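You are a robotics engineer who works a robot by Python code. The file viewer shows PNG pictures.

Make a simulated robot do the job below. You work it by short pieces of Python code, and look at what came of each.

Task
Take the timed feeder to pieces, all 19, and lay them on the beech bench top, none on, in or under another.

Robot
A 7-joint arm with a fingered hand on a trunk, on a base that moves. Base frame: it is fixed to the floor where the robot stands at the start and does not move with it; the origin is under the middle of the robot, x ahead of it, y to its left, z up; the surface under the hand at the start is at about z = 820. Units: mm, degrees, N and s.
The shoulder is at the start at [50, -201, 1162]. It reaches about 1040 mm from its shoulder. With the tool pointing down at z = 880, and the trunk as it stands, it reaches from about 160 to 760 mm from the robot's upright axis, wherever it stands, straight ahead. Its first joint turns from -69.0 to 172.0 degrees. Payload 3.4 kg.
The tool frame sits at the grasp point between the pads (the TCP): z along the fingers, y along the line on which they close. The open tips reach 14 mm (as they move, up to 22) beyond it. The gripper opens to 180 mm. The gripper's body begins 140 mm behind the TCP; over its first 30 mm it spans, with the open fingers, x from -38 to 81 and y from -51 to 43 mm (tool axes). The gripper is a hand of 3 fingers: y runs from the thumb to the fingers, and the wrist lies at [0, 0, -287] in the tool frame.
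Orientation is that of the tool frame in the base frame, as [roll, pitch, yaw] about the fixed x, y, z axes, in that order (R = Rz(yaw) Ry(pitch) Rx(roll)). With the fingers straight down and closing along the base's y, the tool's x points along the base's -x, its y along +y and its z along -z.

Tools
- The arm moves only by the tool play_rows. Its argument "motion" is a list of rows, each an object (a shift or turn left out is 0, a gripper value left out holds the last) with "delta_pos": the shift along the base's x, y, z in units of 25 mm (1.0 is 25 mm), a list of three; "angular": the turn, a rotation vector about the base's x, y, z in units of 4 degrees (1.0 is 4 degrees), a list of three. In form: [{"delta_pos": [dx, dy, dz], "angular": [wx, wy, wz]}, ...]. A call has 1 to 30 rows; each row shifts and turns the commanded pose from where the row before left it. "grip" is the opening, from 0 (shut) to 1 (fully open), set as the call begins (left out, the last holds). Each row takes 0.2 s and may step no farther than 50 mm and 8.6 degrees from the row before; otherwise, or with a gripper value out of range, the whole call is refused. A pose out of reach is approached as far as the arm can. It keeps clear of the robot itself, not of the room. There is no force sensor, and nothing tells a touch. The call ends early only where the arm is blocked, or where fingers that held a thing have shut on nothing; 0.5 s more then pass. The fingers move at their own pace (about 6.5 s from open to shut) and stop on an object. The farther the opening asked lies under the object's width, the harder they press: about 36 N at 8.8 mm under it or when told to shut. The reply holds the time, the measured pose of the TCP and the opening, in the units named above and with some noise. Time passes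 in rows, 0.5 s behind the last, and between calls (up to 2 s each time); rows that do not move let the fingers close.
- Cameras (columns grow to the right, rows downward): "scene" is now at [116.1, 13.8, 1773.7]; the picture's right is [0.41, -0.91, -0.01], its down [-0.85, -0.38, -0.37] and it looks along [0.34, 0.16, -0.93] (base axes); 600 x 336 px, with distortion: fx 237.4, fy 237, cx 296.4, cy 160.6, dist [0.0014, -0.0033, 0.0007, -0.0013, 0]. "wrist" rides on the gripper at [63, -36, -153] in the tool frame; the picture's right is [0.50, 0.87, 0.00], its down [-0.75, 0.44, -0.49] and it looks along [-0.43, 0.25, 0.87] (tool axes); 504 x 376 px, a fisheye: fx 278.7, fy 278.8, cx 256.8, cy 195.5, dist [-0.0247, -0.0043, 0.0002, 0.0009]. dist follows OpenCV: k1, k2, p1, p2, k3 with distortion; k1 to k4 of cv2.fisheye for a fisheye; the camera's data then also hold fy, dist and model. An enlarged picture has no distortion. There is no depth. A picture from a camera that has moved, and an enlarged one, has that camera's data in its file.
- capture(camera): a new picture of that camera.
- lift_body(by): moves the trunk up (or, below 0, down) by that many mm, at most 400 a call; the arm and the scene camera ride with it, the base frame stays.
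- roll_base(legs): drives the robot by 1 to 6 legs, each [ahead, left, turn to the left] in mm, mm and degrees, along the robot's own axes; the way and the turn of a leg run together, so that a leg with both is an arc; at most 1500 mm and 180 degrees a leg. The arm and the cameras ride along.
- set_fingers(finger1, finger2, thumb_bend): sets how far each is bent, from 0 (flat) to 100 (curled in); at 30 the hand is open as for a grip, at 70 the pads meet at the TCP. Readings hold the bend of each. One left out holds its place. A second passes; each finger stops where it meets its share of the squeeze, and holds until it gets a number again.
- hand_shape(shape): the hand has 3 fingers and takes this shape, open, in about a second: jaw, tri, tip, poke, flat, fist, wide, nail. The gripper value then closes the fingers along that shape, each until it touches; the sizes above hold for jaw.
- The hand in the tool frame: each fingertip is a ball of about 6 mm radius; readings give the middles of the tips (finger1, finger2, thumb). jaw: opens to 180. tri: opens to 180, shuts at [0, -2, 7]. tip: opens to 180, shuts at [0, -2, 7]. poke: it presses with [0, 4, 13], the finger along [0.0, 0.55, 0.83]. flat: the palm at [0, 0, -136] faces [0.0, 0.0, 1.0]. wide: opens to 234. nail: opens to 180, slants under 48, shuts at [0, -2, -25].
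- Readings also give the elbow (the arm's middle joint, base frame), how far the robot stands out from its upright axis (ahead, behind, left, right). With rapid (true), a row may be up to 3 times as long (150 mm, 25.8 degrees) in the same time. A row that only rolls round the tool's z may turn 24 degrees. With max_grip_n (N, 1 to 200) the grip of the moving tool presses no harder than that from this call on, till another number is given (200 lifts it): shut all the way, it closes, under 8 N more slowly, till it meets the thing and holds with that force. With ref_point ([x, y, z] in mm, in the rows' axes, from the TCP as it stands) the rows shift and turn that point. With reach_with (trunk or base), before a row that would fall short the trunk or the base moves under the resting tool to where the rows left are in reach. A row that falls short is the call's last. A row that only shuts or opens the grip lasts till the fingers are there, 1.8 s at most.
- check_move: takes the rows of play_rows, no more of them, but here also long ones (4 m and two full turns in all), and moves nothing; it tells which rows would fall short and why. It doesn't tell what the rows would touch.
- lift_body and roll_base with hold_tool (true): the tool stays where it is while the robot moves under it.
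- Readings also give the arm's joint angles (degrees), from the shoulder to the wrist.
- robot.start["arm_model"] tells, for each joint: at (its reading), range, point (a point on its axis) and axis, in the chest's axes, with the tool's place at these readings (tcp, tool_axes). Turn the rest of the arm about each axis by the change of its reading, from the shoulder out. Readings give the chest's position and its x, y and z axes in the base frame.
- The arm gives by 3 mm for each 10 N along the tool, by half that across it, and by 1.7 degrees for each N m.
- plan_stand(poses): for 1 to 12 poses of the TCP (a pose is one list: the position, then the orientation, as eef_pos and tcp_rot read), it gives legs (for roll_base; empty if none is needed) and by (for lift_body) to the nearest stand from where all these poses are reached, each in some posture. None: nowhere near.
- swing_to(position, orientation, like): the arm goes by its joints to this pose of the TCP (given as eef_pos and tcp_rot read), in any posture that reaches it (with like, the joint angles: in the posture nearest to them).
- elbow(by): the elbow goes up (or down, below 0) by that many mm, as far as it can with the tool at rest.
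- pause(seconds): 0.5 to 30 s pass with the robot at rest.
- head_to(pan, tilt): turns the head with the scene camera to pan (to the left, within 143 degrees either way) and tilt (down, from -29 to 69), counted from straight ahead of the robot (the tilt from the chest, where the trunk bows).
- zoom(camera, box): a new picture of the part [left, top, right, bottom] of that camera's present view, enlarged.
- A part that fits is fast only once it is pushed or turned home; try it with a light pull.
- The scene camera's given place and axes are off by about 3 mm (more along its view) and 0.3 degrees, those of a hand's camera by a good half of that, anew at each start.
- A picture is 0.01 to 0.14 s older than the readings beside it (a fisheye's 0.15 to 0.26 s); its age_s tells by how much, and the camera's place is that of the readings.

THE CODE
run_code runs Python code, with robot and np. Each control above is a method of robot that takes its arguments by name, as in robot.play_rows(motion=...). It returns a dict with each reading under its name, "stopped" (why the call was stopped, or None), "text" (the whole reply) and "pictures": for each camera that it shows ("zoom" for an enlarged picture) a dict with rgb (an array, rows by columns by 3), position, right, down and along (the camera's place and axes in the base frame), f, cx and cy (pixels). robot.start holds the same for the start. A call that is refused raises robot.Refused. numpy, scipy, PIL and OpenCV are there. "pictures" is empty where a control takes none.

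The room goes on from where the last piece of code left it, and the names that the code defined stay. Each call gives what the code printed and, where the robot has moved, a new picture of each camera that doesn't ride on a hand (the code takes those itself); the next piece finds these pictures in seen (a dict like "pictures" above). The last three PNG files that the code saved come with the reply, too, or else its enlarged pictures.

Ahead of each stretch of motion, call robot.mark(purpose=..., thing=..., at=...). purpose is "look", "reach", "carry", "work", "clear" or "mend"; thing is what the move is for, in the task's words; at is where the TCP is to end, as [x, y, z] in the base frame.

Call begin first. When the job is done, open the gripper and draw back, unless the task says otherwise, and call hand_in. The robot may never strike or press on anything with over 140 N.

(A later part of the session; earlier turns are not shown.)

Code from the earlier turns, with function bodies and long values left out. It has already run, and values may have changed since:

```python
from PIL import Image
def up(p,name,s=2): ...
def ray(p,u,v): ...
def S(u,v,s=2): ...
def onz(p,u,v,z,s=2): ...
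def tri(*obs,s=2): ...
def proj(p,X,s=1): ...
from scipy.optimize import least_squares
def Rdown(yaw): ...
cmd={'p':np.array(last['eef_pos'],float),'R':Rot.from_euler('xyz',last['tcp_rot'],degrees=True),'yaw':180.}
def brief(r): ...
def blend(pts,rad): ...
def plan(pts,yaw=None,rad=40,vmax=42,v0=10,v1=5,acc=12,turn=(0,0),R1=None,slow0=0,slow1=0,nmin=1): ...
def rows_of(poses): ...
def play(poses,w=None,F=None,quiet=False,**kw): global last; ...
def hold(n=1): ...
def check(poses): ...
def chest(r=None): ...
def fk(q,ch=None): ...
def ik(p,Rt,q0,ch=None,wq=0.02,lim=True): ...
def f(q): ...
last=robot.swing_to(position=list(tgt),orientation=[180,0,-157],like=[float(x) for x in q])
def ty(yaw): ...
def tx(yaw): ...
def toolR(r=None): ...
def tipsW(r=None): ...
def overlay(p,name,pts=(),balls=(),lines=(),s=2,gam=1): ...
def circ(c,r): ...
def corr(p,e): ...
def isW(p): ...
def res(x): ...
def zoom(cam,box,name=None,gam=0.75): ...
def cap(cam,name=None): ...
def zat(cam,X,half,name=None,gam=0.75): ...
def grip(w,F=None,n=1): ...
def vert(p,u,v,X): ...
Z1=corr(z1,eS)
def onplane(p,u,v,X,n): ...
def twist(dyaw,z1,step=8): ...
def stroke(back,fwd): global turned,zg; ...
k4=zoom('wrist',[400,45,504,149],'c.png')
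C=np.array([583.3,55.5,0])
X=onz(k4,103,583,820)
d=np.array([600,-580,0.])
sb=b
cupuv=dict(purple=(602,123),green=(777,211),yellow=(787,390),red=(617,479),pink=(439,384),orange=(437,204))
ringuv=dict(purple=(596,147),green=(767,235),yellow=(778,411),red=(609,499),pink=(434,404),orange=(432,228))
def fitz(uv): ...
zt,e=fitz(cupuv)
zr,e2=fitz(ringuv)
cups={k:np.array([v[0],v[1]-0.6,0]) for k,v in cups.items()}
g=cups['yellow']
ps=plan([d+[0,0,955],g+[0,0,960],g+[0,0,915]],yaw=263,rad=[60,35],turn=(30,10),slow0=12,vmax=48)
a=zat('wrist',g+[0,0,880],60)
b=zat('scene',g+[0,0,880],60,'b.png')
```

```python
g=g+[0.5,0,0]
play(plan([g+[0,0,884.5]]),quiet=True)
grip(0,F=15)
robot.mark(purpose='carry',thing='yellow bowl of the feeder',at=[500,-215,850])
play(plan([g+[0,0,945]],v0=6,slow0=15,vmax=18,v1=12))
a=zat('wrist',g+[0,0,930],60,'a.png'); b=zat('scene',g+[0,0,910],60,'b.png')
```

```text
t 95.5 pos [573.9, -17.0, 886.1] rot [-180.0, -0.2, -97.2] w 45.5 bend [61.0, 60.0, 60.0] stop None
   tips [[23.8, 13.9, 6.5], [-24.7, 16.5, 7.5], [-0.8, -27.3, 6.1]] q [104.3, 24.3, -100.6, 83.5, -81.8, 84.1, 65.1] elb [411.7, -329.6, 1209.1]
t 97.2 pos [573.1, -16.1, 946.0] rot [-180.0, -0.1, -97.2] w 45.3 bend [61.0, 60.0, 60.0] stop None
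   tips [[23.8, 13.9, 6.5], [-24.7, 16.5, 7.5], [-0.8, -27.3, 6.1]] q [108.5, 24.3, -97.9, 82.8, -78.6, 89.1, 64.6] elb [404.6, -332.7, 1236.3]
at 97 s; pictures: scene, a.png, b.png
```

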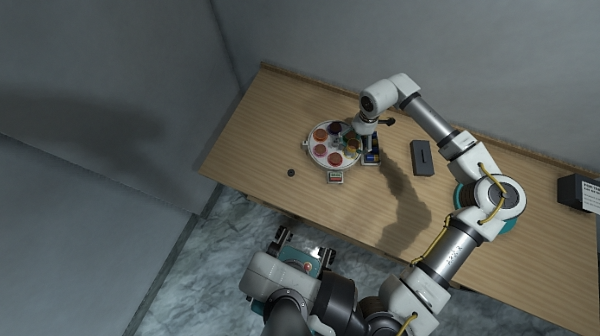

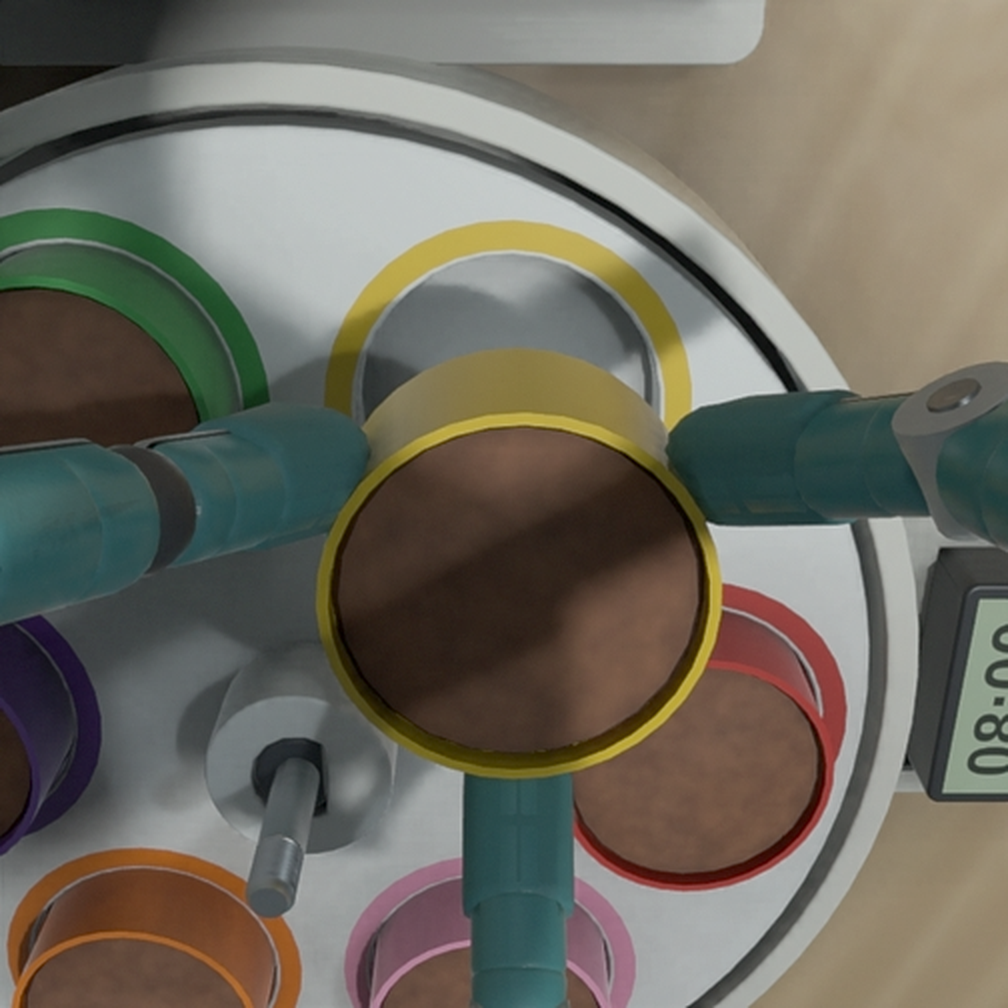

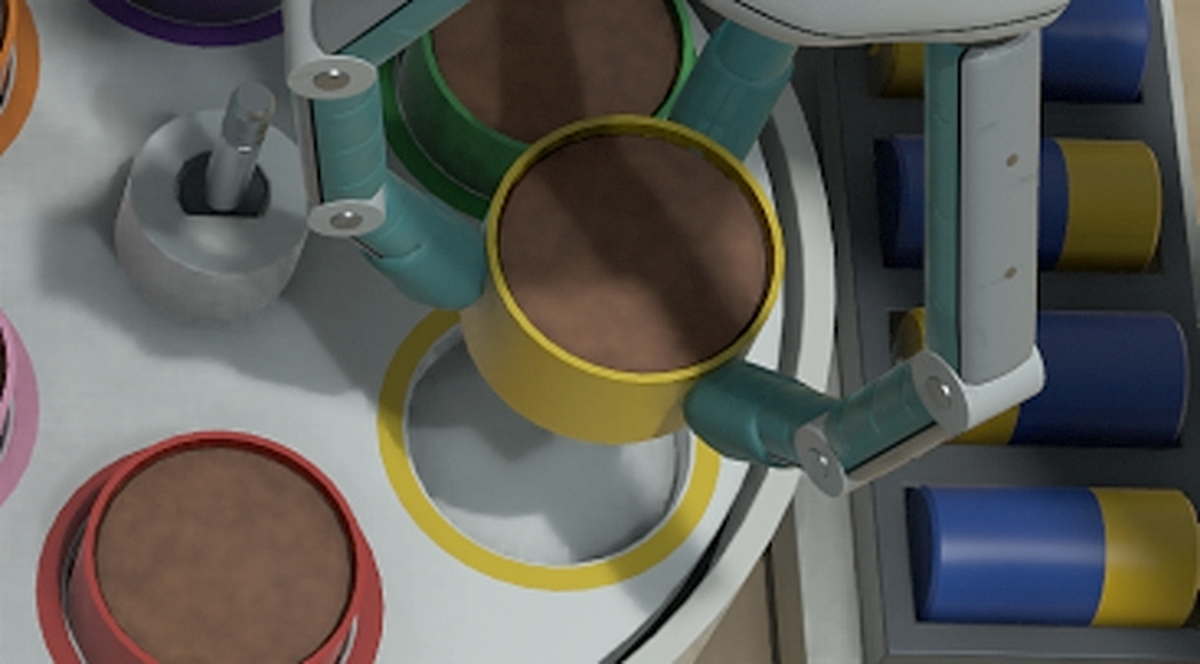

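```python
def fitcirc(obs,x0,free):
    "obs: (pic,u,v); x0=[x,y,z,r]; free: indices to fit"
    x0=np.array(x0,float)
    def f(t):
        x=x0.copy();x[free]=t
        return [np.hypot(*(onz(p,u,v,x[2])-x[:3])[:2])-x[3] for p,u,v in obs]
    s=least_squares(f,x0[free]);x=x0.copy();x[free]=s.x;return x,np.abs(s.fun).max().round(2)
top,e=fitcirc([(a,520,412),(a,520,779),(a,316,595),(a,722,595)],[574,-16,947,25],[0,1,2]);print(top,e)
print(fitcirc([(a,517,349)],top,[2]))
top2,e=fitcirc([(b,630,114),(b,630,383),(b,486,245),(b,784,252)],[574,-16,top[2],25],[0,1,3]);print(top2,e)
print(fitcirc([(b,610,444),(b,520,415)],top2,[2]))
print(fitcirc([(a,520,412),(a,520,779),(a,316,595),(a,722,595),(b,630,114),(b,630,383),(b,486,245),(b,784,252)],top,[0,1,2,3]))
bw=zat('wrist',[645,-88,855],85,'a.png'); tw=zat('wrist',[453,1,850],45,'b.png')
```

```text
[571.6 -13.6 946.8  25. ] 0.0
(array([571.6, -13.6, 920.3,  25. ]), np.float64(0.0))
[572.6 -14.2 946.8  25.3] 0.11
(array([572.6, -14.2, 921.3,  25.3]), np.float64(0.09))
(array([571.9, -14.1, 948. ,  25.1]), np.float64(0.41))
at 97 s; pictures: a.png, b.png
```

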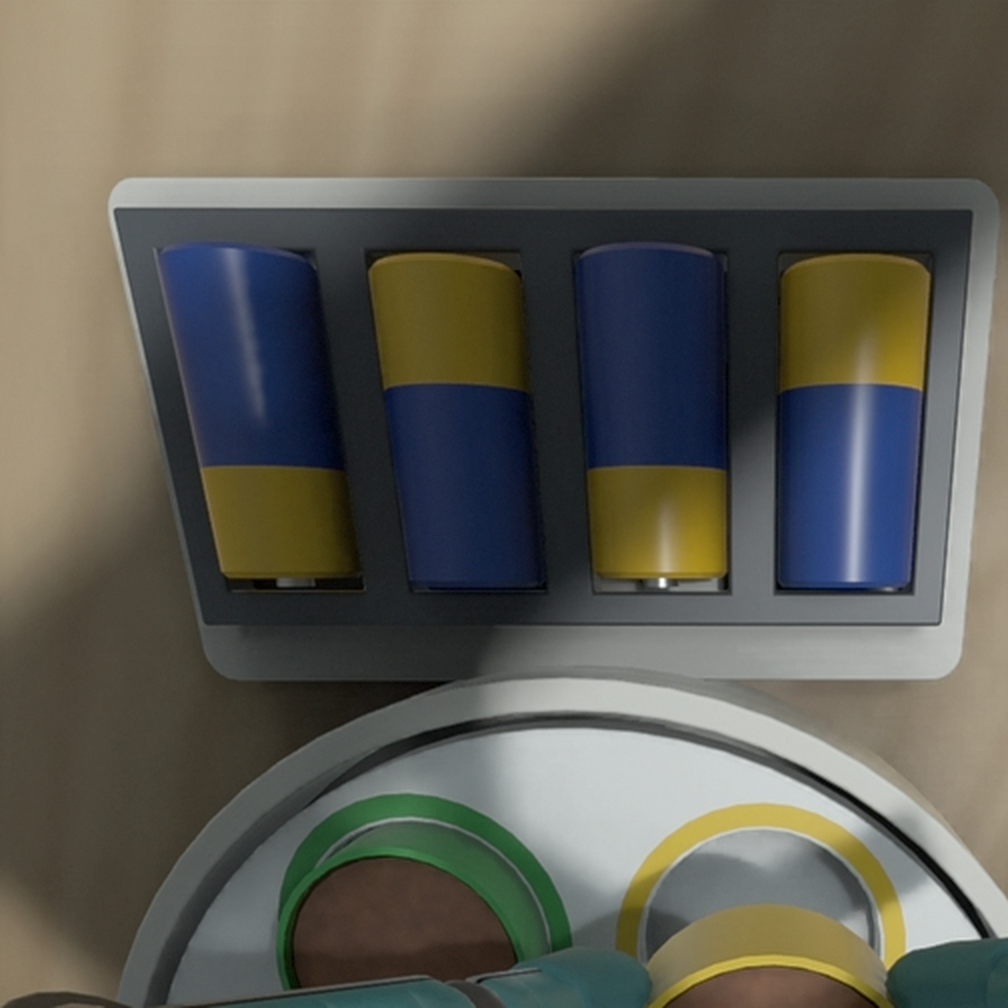

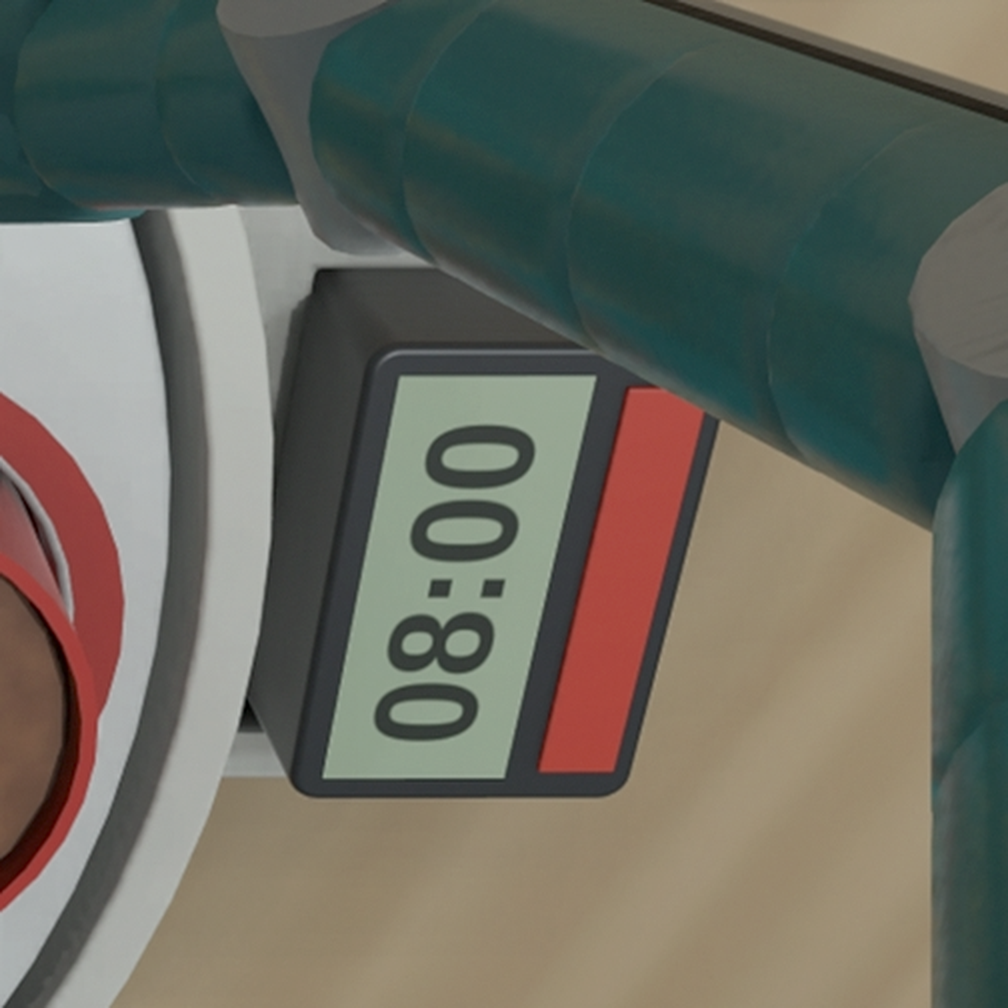

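```python
Z=lambda z:np.array([0,0,z],float)
def here(): return cmd['p']*[1,1,0]
def safe(ps):
    t=robot.check_move(motion=rows_of(ps)[:30])['text']
    if not t.startswith('every row'): raise RuntimeError(t)
    return ps
spots=dict(yellow=(500,-215),green=(415,-215),purple=(330,-215),red=(330,-130),orange=(500,-130),pink=(415,-130))
spots={k:np.array([*v,0.]) for k,v in spots.items()}
d=spots['yellow']
robot.mark(purpose='carry',thing='yellow bowl of the feeder',at=list(d+Z(844.6)))
play(safe(plan([d+Z(940),d+Z(844.6)],rad=55,vmax=36,slow1=7,v1=3.5)))
robot.mark(purpose='clear',thing='yellow bowl of the feeder',at=list(d+Z(880)))
play(hold(1),w=63)
def reach_cup(k,h=955):
    g=cups[k]
    robot.mark(purpose='reach',thing=k+' bowl of the feeder',at=list(g+Z(884.5)))
    play(safe(plan([here()+Z(h),g+Z(h),g+Z(884.5)],rad=[70,30],slow0=12,slow1=12,v1=8,vmax=46)),quiet=True)
    grip(0,F=15)
    assert 42<last['grip_width']<54
def carry_cup(k,h=955):
    g=cups[k];d=spots[k]
    robot.mark(purpose='carry',thing=k+' bowl of the feeder',at=list(d+Z(844.6)))
    play(safe(plan([g+Z(h),d+Z(h),d+Z(844.6)],rad=[28,65],v0=6,slow0=12,vmax=36,slow1=7,v1=3.5)))
    assert 42<last['grip_width']<54
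    robot.mark(purpose='clear',thing=k+' bowl of the feeder',at=list(d+Z(880)))
    play(hold(1),w=63,quiet=True)
reach_cup('green',950); a=zat('wrist',cups['green']+Z(880),60,'a.png')
carry_cup('green',955)
b=zat('scene',[500,-80,850],170,'b.png')
```

```text
t 100.1 pos [498.2, -216.5, 845.2] rot [179.9, -0.2, -97.2] w 45.5 bend [61.0, 60.0, 60.0] stop None
   tips [[23.8, 13.9, 6.5], [-25.0, 13.9, 7.7], [-0.8, -27.3, 6.1]] q [103.6, 55.4, -103.9, 105.7, -88.1, 81.9, 56.6] elb [294.3, -500.9, 1186.3]
t 101.2 pos [499.1, -216.4, 844.8] rot [-180.0, -0.2, -97.2] w 63.6 bend [57.0, 56.0, 56.0] stop None
   tips [[32.0, 19.0, 7.0], [-32.7, 19.5, 7.0], [-0.4, -36.2, 7.2]] q [103.5, 55.4, -104.0, 105.7, -88.2, 81.8, 56.7] elb [294.3, -500.9, 1186.3]
t 106.1 pos [638.5, 12.0, 884.1] rot [-180.0, 0.0, -97.0] w 47.6 bend [60.0, 61.0, 59.0] stop None
   tips [[24.8, 15.1, 6.3], [-23.7, 14.4, 6.8], [-0.1, -27.6, 5.7]] q [102.9, 16.0, -100.3, 66.1, -80.7, 85.1, 56.1] elb [426.8, -275.8, 1199.0]
t 110.4 pos [414.0, -216.2, 845.7] rot [179.9, 0.0, -97.0] w 47.7 bend [60.0, 61.0, 59.0] stop None
   tips [[24.8, 15.1, 6.3], [-23.7, 14.4, 6.8], [-0.1, -27.6, 5.7]] q [103.4, 62.7, -103.4, 121.3, -90.7, 82.6, 65.3] elb [255.1, -529.1, 1184.0]
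at 112 s; pictures: scene, a.png, b.png
```

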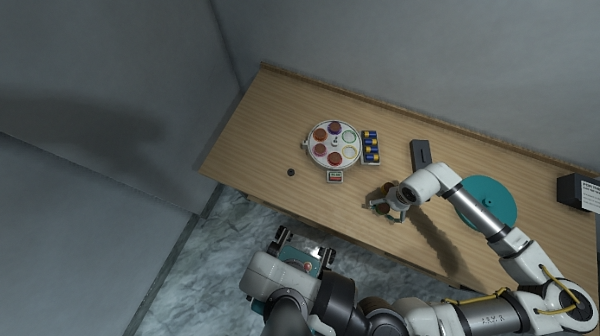

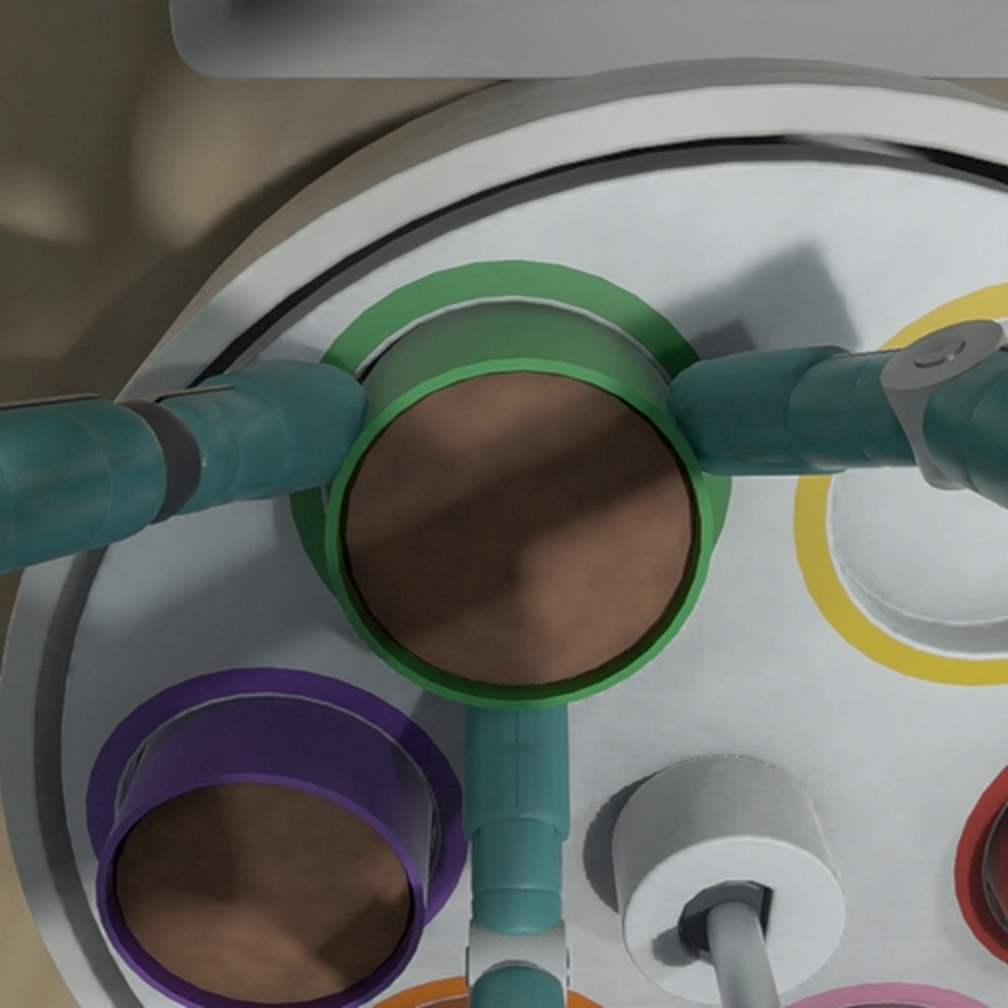

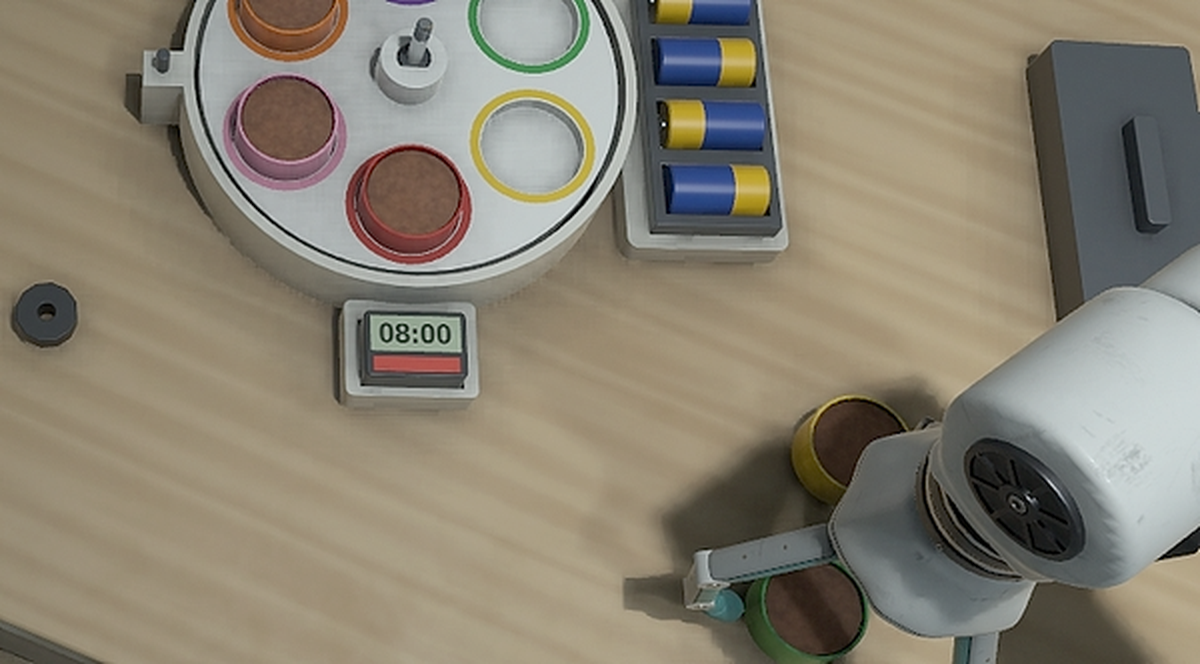

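```python
spots.update(purple=np.array([500,-130,0.]),red=np.array([415,-130,0.]),orange=np.array([570,262,0.]),pink=np.array([475,255,0.]))
reach_cup('purple',965); a=zat('wrist',cups['purple']+Z(880),60)
carry_cup('purple',972)
reach_cup('red',945); a2=zat('wrist',cups['red']+Z(880),60)
carry_cup('red',945)
Image.fromarray(np.hstack([a['rgb'],a2['rgb']])).save('a.png')
b=zat('scene',[500,-40,850],190,'b.png')
```

```text
t 116.9 pos [648.5, 84.4, 886.1] rot [-180.0, 0.0, -97.0] w 44.7 bend [60.0, 61.0, 59.0] stop None
   tips [[24.9, 16.0, 8.0], [-23.4, 13.9, 7.1], [0.4, -29.0, 7.5]] q [102.3, 5.1, -100.1, 54.7, -79.5, 85.8, 55.8] elb [435.0, -203.6, 1196.6]
t 120.8 pos [497.7, -129.5, 846.7] rot [179.9, 0.0, -97.0] w 45.3 bend [60.0, 61.0, 59.0] stop None
   tips [[24.6, 16.3, 6.6], [-23.4, 13.9, 7.1], [0.4, -29.0, 7.5]] q [102.6, 44.0, -102.5, 104.6, -87.5, 81.3, 66.9] elb [348.5, -447.5, 1188.4]
t 126.4 pos [514.9, 28.6, 883.4] rot [-180.0, 0.0, -97.0] w 45.6 bend [60.0, 60.0, 60.0] stop None
   tips [[23.1, 13.1, 7.4], [-25.2, 15.1, 7.3], [-0.2, -29.0, 6.6]] q [104.8, 21.3, -100.2, 91.5, -82.0, 83.0, 76.0] elb [417.6, -310.9, 1212.4]
t 129.8 pos [413.1, -129.6, 845.3] rot [179.9, 0.0, -97.0] w 45.8 bend [61.0, 60.0, 60.0] stop None
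   tips [[23.1, 13.1, 7.4], [-25.4, 14.2, 6.7], [-0.2, -29.0, 6.6]] q [103.6, 48.4, -103.7, 120.0, -89.6, 80.8, 78.1] elb [326.5, -464.7, 1193.5]
at 131 s; pictures: scene, a.png, b.png
```

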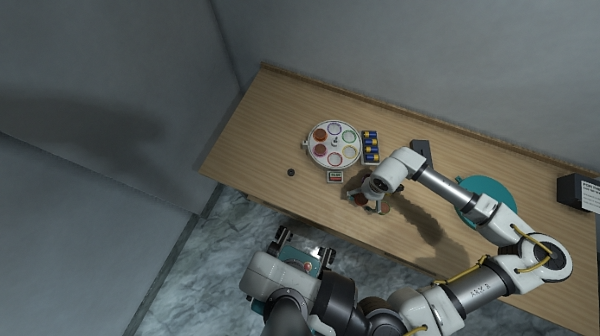

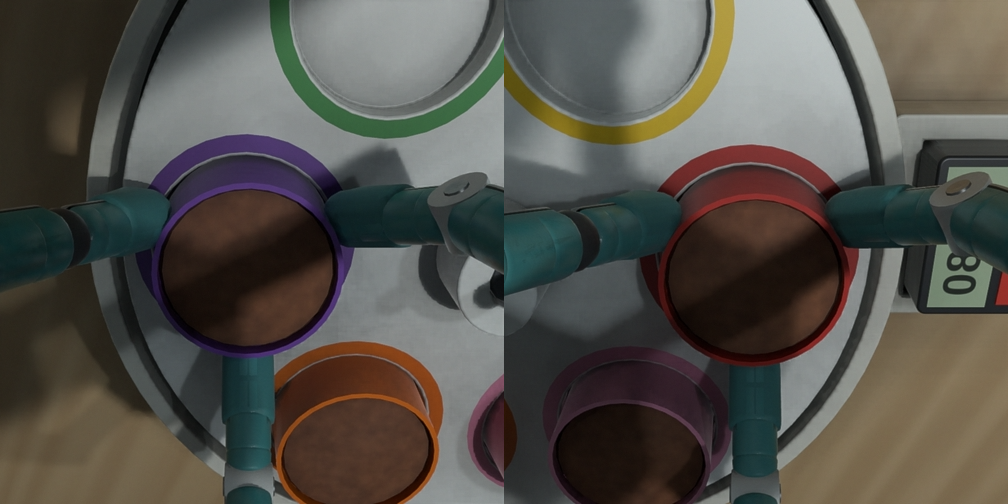

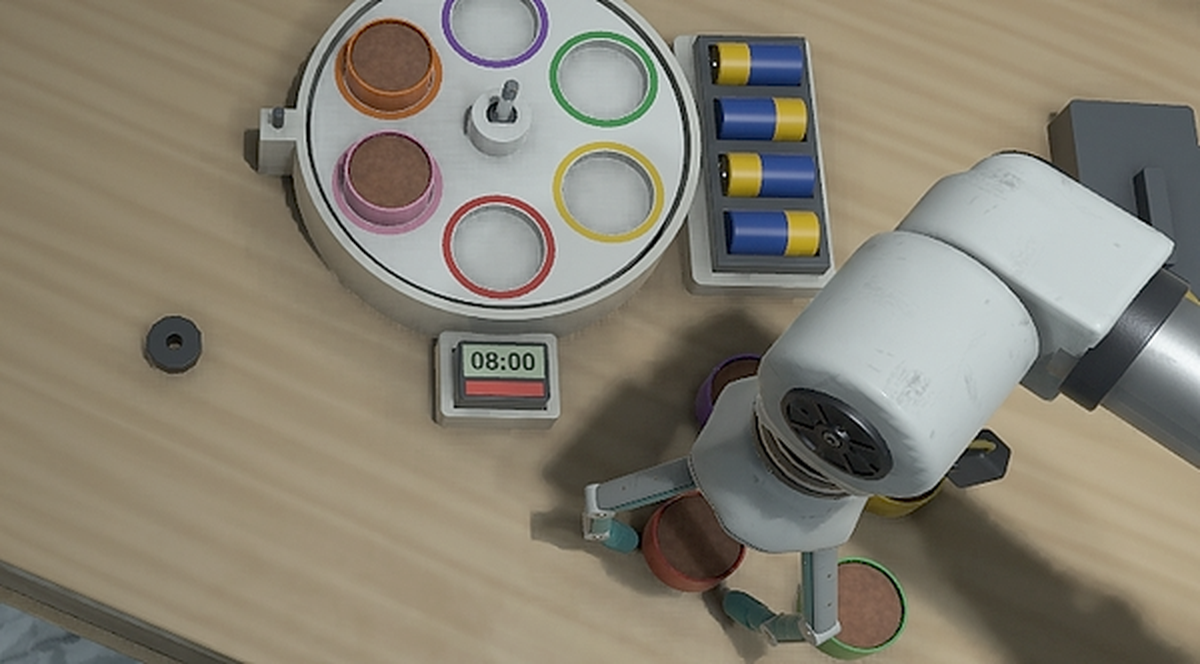

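```python
spots.update(orange=np.array([545,262,0.]),pink=np.array([455,255,0.]))
for k in ('pink','orange'): safe([(spots[k]+Z(945),cmd['R'],263),(spots[k]+Z(844),cmd['R'],263)])
reach_cup('pink',955); a=zat('wrist',cups['pink']+Z(880),60)
carry_cup('pink',945)
reach_cup('orange',950); a2=zat('wrist',cups['orange']+Z(880),60); hw=zat('wrist',C+Z(880),45,'c.png')
carry_cup('orange',945)
Image.fromarray(np.hstack([a['rgb'],a2['rgb']])).save('a.png')
b=cap('wrist','b.png')
```

```text
t 136.0 pos [522.9, 98.4, 884.3] rot [-180.0, 0.0, -97.0] w 47.9 bend [61.0, 60.0, 59.0] stop None
   tips [[21.7, 13.9, 5.7], [-24.1, 15.2, 7.0], [-0.2, -30.0, 5.5]] q [104.6, 10.9, -100.1, 82.3, -80.5, 82.9, 77.1] elb [430.9, -244.0, 1214.3]
t 139.2 pos [453.7, 255.0, 847.2] rot [-180.0, -0.1, -97.0] w 47.4 bend [61.0, 60.0, 59.0] stop None
   tips [[22.6, 14.2, 6.2], [-24.1, 15.2, 7.0], [-0.2, -30.0, 5.5]] q [101.4, -11.2, -101.3, 69.7, -80.7, 80.3, 86.7] elb [423.0, -95.7, 1192.2]
t 145.5 pos [593.1, 126.8, 887.1] rot [-180.0, 0.0, -97.0] w 45.8 bend [61.0, 60.0, 60.0] stop None
   tips [[23.0, 14.7, 7.0], [-25.6, 14.6, 6.4], [-0.1, -26.2, 6.2]] q [103.2, 3.7, -100.3, 63.9, -79.3, 84.4, 66.1] elb [433.5, -192.8, 1205.4]
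t 148.8 pos [543.7, 261.9, 846.7] rot [-180.0, 0.0, -97.0] w 45.6 bend [61.0, 60.0, 60.0] stop None
   tips [[23.0, 14.7, 7.0], [-25.6, 14.6, 6.4], [0.3, -28.5, 6.1]] q [99.1, -15.2, -101.6, 49.4, -79.6, 82.6, 70.7] elb [412.6, -69.5, 1175.6]
at 150 s; pictures: scene, c.png, a.png, b.png
```

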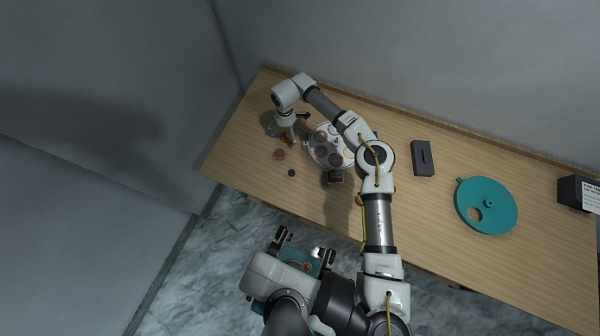

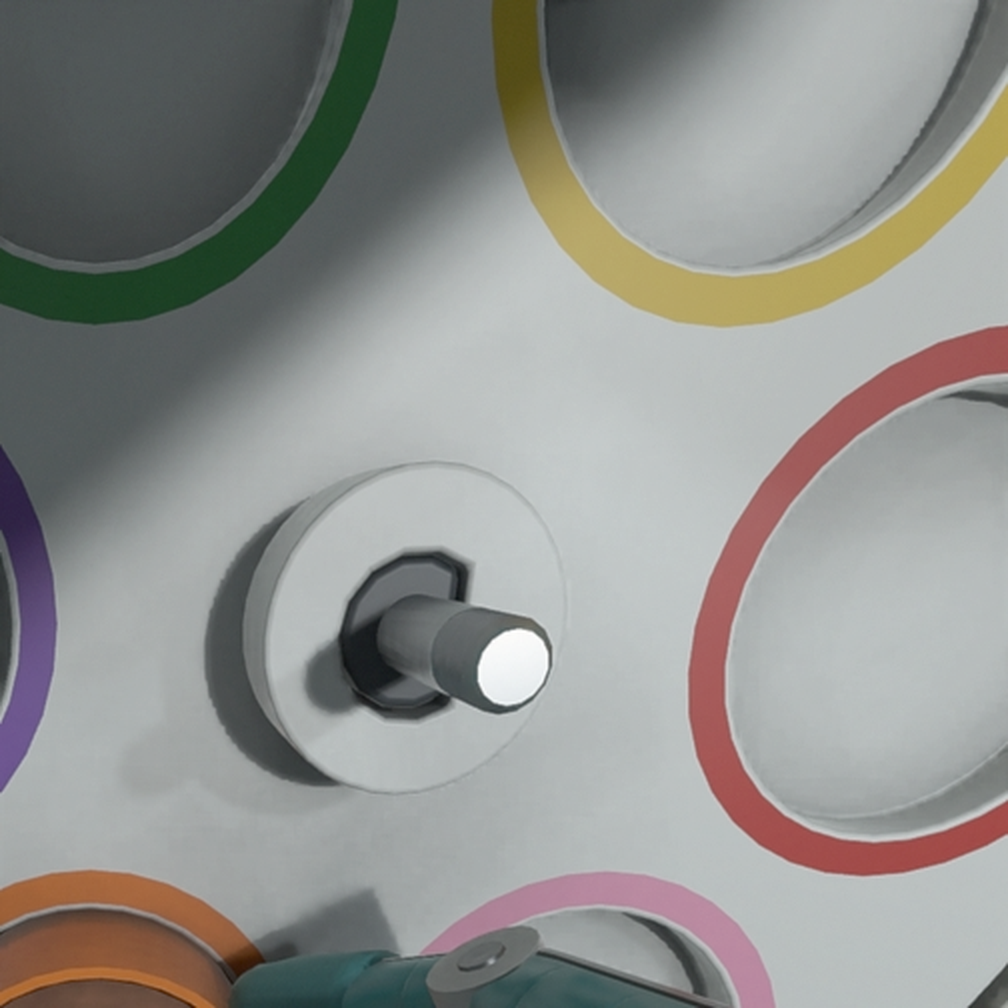

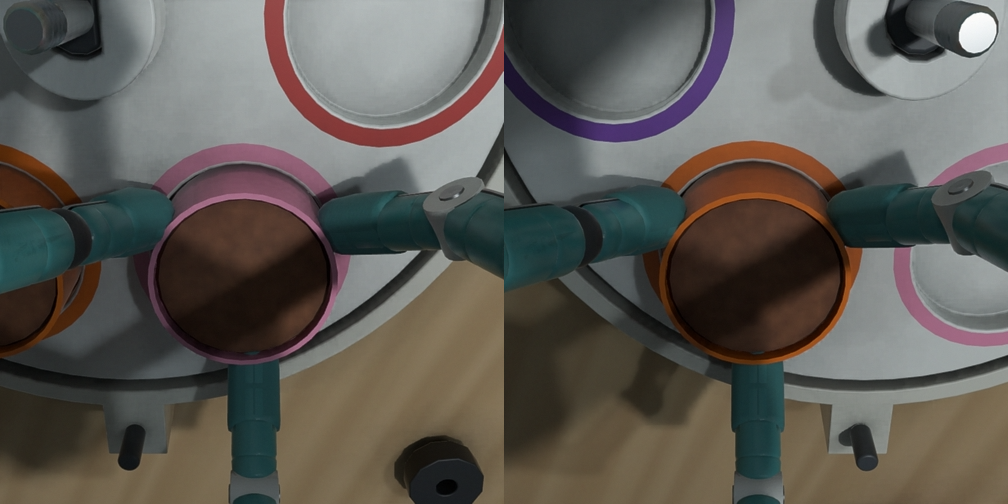

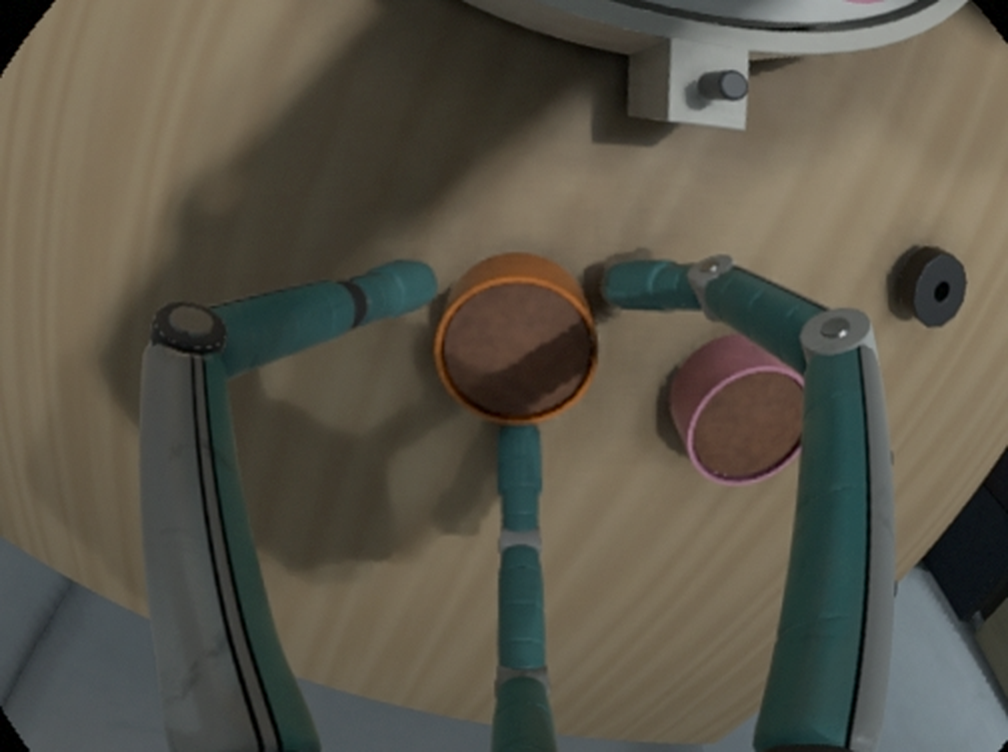

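```python
print(fitcirc([(hw,430,462),(hw,567,600),(hw,400,794),(hw,268,650)],[583,55.5,886,17],[0,1,2]))
robot.mark(purpose='reach',thing='carousel of the feeder',at=list(C+Z(884.5)))
play(safe(plan([here()+Z(975),C+Z(975),C+Z(884.5)],rad=[70,28],slow0=12,slow1=14,v1=8,vmax=46)),quiet=True)
grip(0,F=28)
a0=zat('wrist',C+Z(885),45,'a.png')
assert 26<last['grip_width']<38
robot.mark(purpose='carry',thing='carousel of the feeder',at=[405,-395,850])
play(plan([C+Z(985)],v0=5,slow0=20,vmax=13,v1=10))
a=cap('wrist','b.png'); b=zat('scene',C+Z(910),150,'c.png')
```

```text
(array([582.8,  57. , 885.5,  17. ]), np.float64(0.13))
t 155.1 pos [582.5, 53.1, 883.0] rot [-180.0, -0.1, -97.0] w 31.0 bend [65.0, 64.0, 63.0] stop None
   tips [[15.6, 8.8, 7.3], [-18.0, 10.3, 7.7], [-0.1, -20.2, 6.1]] q [103.6, 14.4, -100.3, 75.2, -80.8, 83.9, 66.7] elb [426.3, -265.7, 1207.5]
t 157.8 pos [581.6, 53.0, 985.5] rot [179.9, 0.0, -97.0] w 30.8 bend [65.0, 64.0, 63.0] stop None
   tips [[15.3, 10.3, 6.8], [-18.0, 10.3, 7.7], [-0.1, -20.2, 6.1]] q [110.6, 14.0, -95.9, 72.5, -75.9, 92.1, 65.2] elb [421.0, -263.5, 1250.7]
at 158 s; pictures: scene, a.png, b.png, c.png
```

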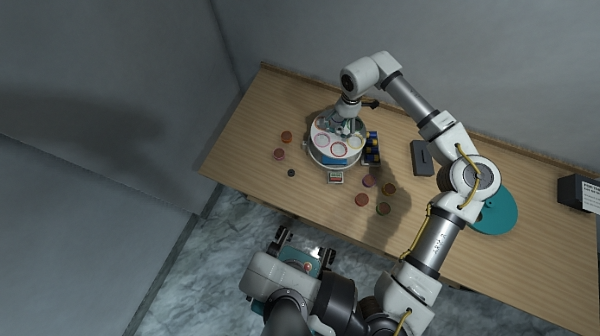

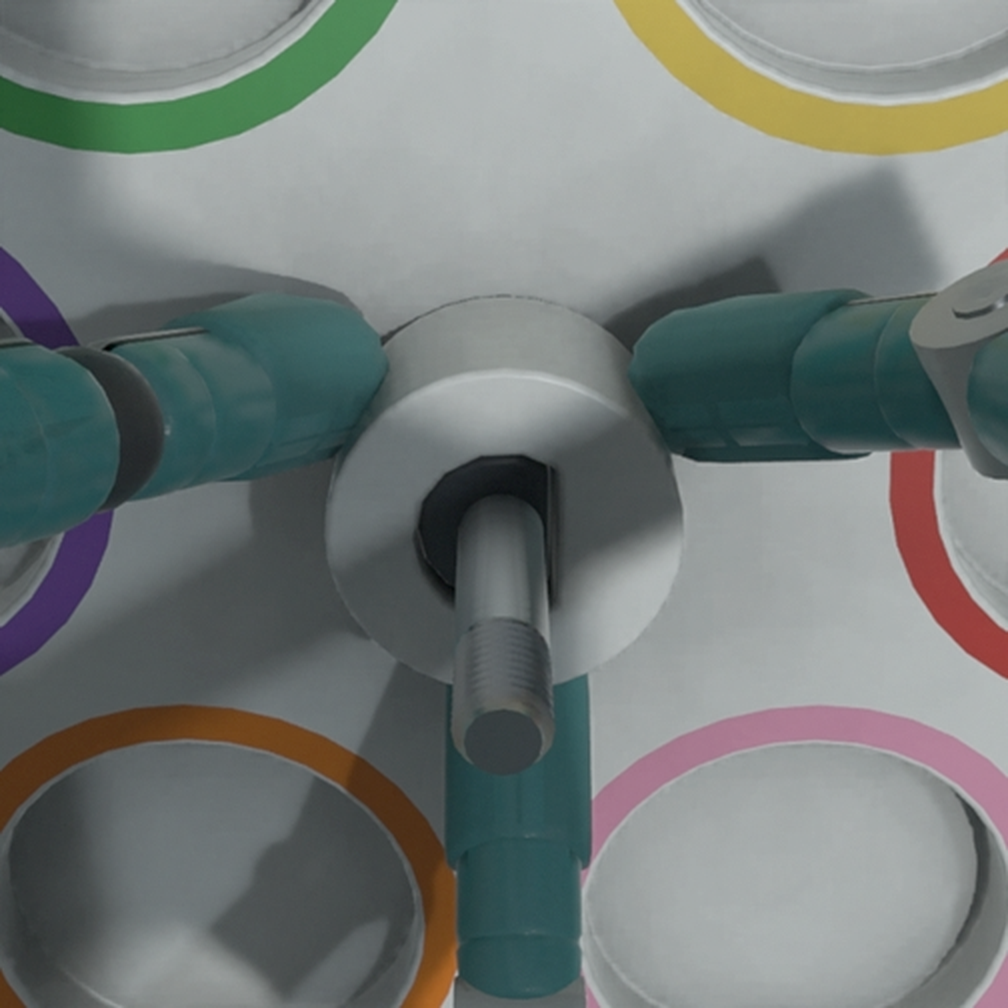

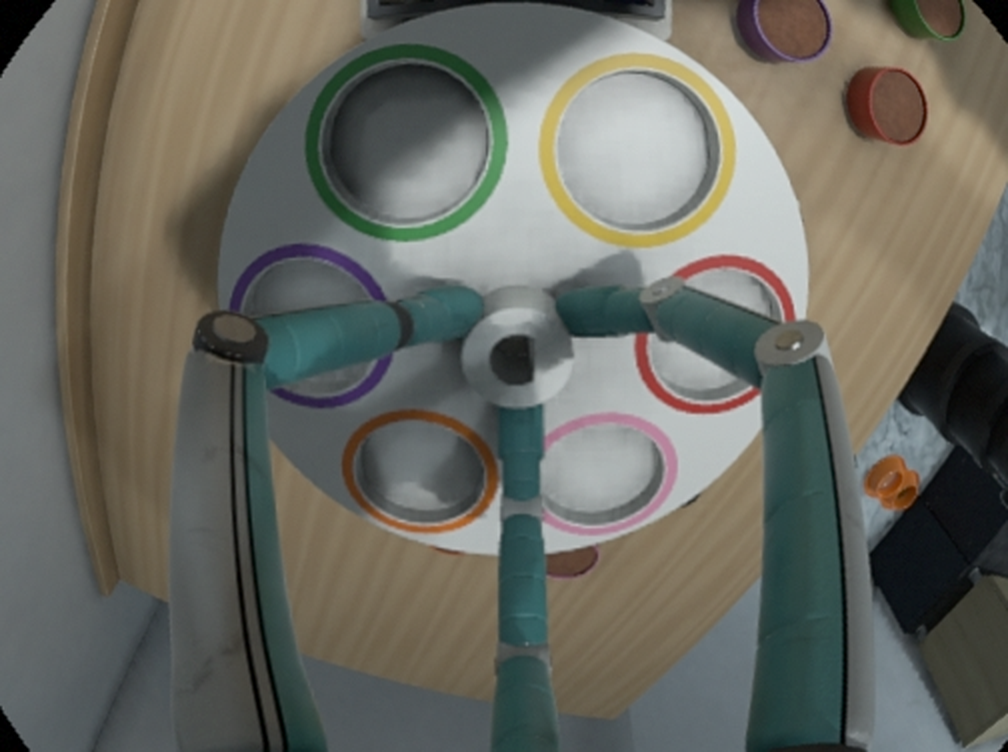

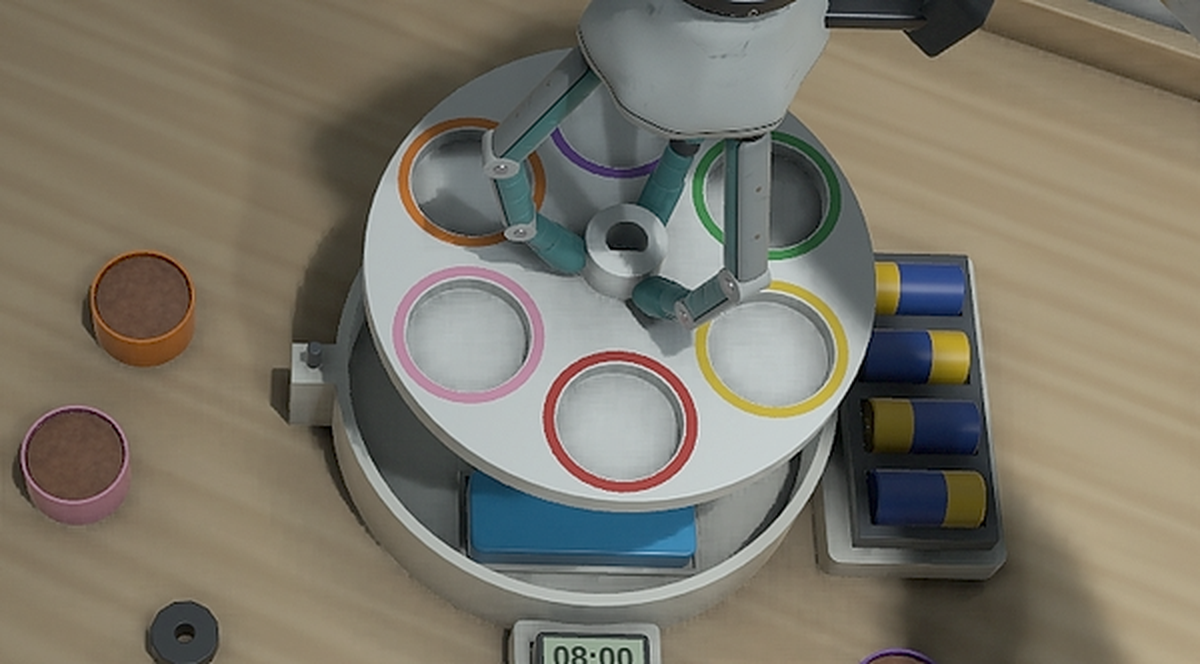

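```python
b2=zat('scene',[490,15,965],40,'c.png')
top,e=fitcirc([(b,364,262),(b,875,262),(b,640,501),(b,440,425)],[582,55,968.5,106],[0,1,3]); print(top,e)
bot,e=fitcirc([(b,640,513)],top,[2]); print(bot)
zp=820+(985-bot[2]); print(zp)
d=np.array([405,-395,0.])
robot.mark(purpose='carry',thing='carousel of the feeder',at=list(d+Z(zp)))
play(safe(plan([d+Z(985),d+Z(zp)],rad=65,vmax=36,acc=8,slow1=9,v1=3.5)))
ib=zat('scene',C+[0,0,840],125,'a.png'); c=zat('scene',d+[0,0,840],130,'b.png')
```

```text
[585.2  56.8 968.5 107.4] 0.04
[585.2  56.8 955.5 107.4]
849.5145047027435
t 163.1 pos [403.7, -396.7, 848.8] rot [179.9, -0.1, -97.0] w 30.2 bend [65.0, 64.0, 63.0] stop None
   tips [[14.0, 9.4, 6.9], [-19.1, 9.5, 6.2], [0.6, -21.5, 5.9]] q [102.2, 87.1, -99.6, 114.6, -91.4, 86.9, 34.6] elb [101.5, -585.1, 1163.2]
at 163 s; pictures: scene, c.png, a.png, b.png
```

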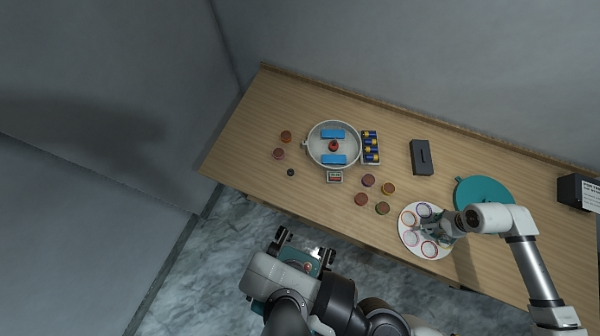

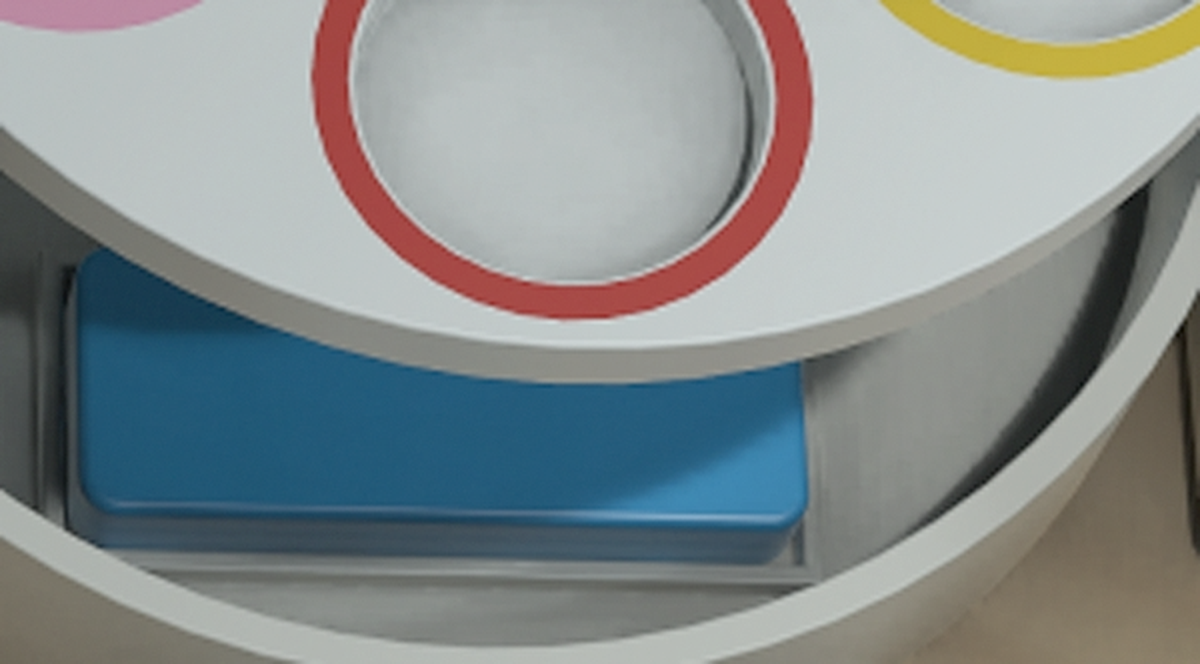

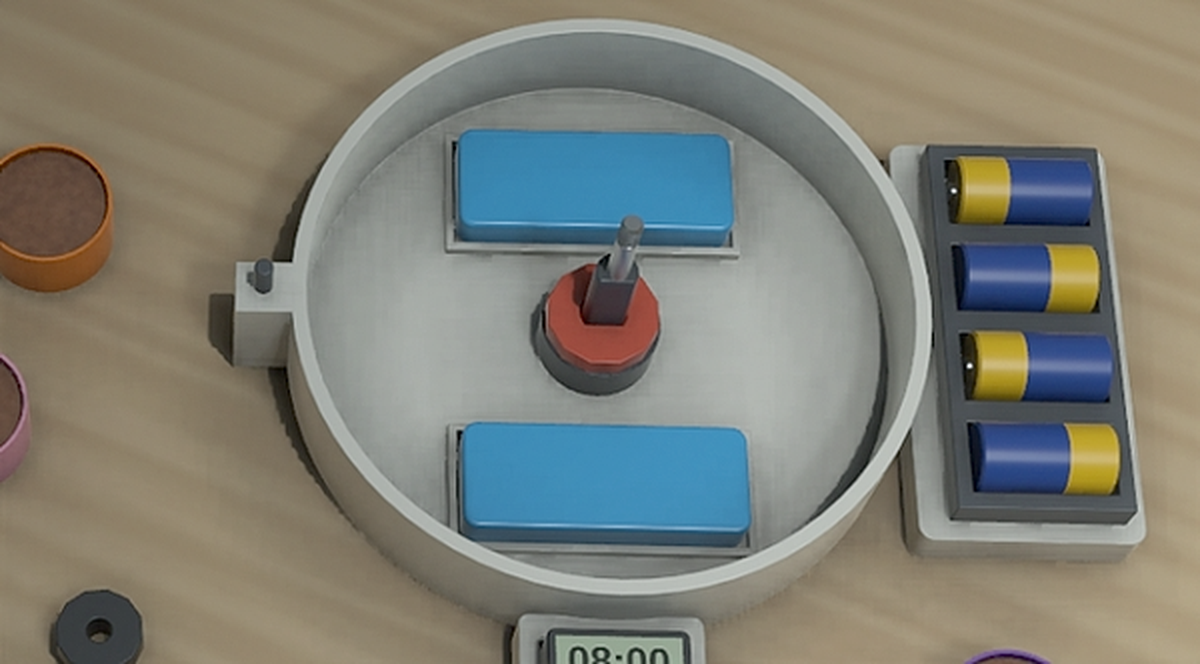

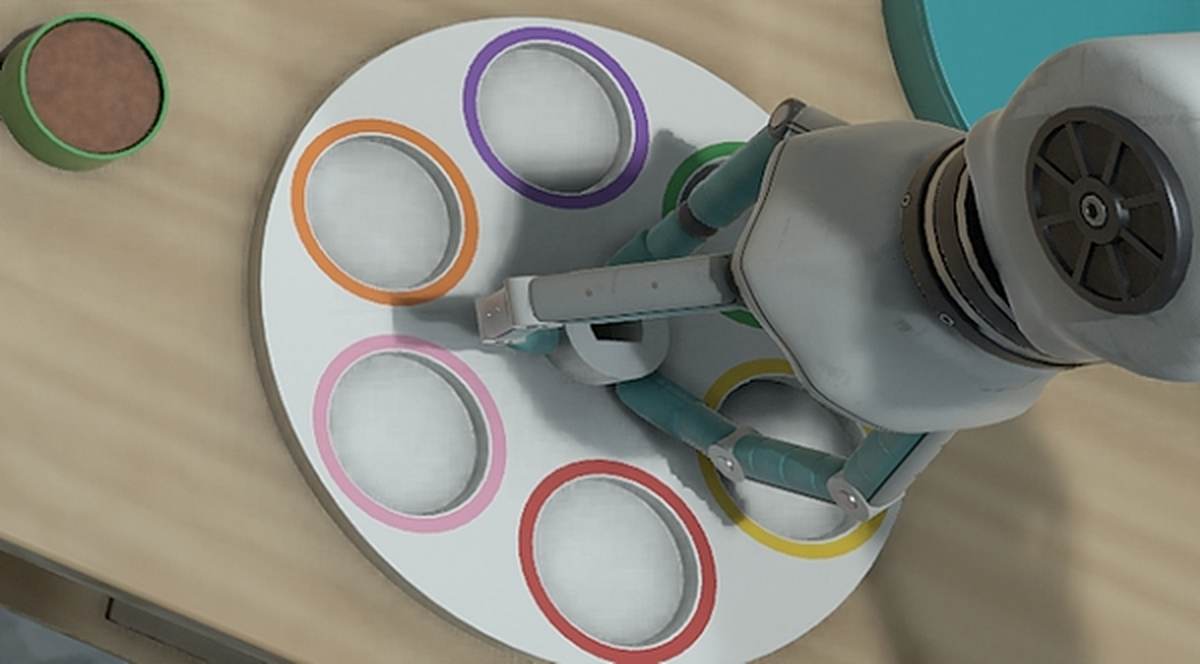

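```python
rb=zat('scene',C+[0,0,865],42,'a.png')
p1b=zat('scene',[525,30,840],42,'b.png'); p2b=zat('scene',[642,80,840],42,'c.png')
for z in (840,845): print([onz(ib,*uv,z) for uv in [(462,421),(745,428),(751,532),(464,526),(459,129),(730,134),(736,227),(461,221)]])
print(fitcirc([(ib,546,315),(ib,661,320),(ib,603,364)],[584,56,858,21],[0,1,3]))
print(fitcirc([(ib,590,88),(ib,400,148),(ib,790,165)],[584,56,830,110],[2]))
print(fitcirc([(ib,590,31),(ib,307,310),(ib,915,320),(ib,610,580)],[584,56,870,110],[2,3]))
```

```text
[array([529. ,  88.9, 840. ]), array([568.8,  -7.1, 840. ]), array([531., -23., 840.]), array([490.7,  72.6, 840. ]), array([642.2, 135.9, 840. ]), array([682.6,  40.1, 840. ]), array([645.7,  24.3, 840. ]), array([605.6, 120.3, 840. ])]
[array([526.8,  88.5, 845. ]), array([566.4,  -7. , 845. ]), array([528.8, -22.8, 845. ]), array([488.7,  72.3, 845. ]), array([639.4, 135.3, 845. ]), array([679.6,  39.9, 845. ]), array([642.9,  24.2, 845. ]), array([603. , 119.7, 845. ])]
(array([582.8,  56.5, 858. ,  21.2]), np.float64(0.0))
(array([584. ,  56. , 829.2, 110. ]), np.float64(0.27))
(array([584. ,  56. , 870.3, 110.4]), np.float64(0.64))
at 163 s; pictures: a.png, b.png, c.png
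```

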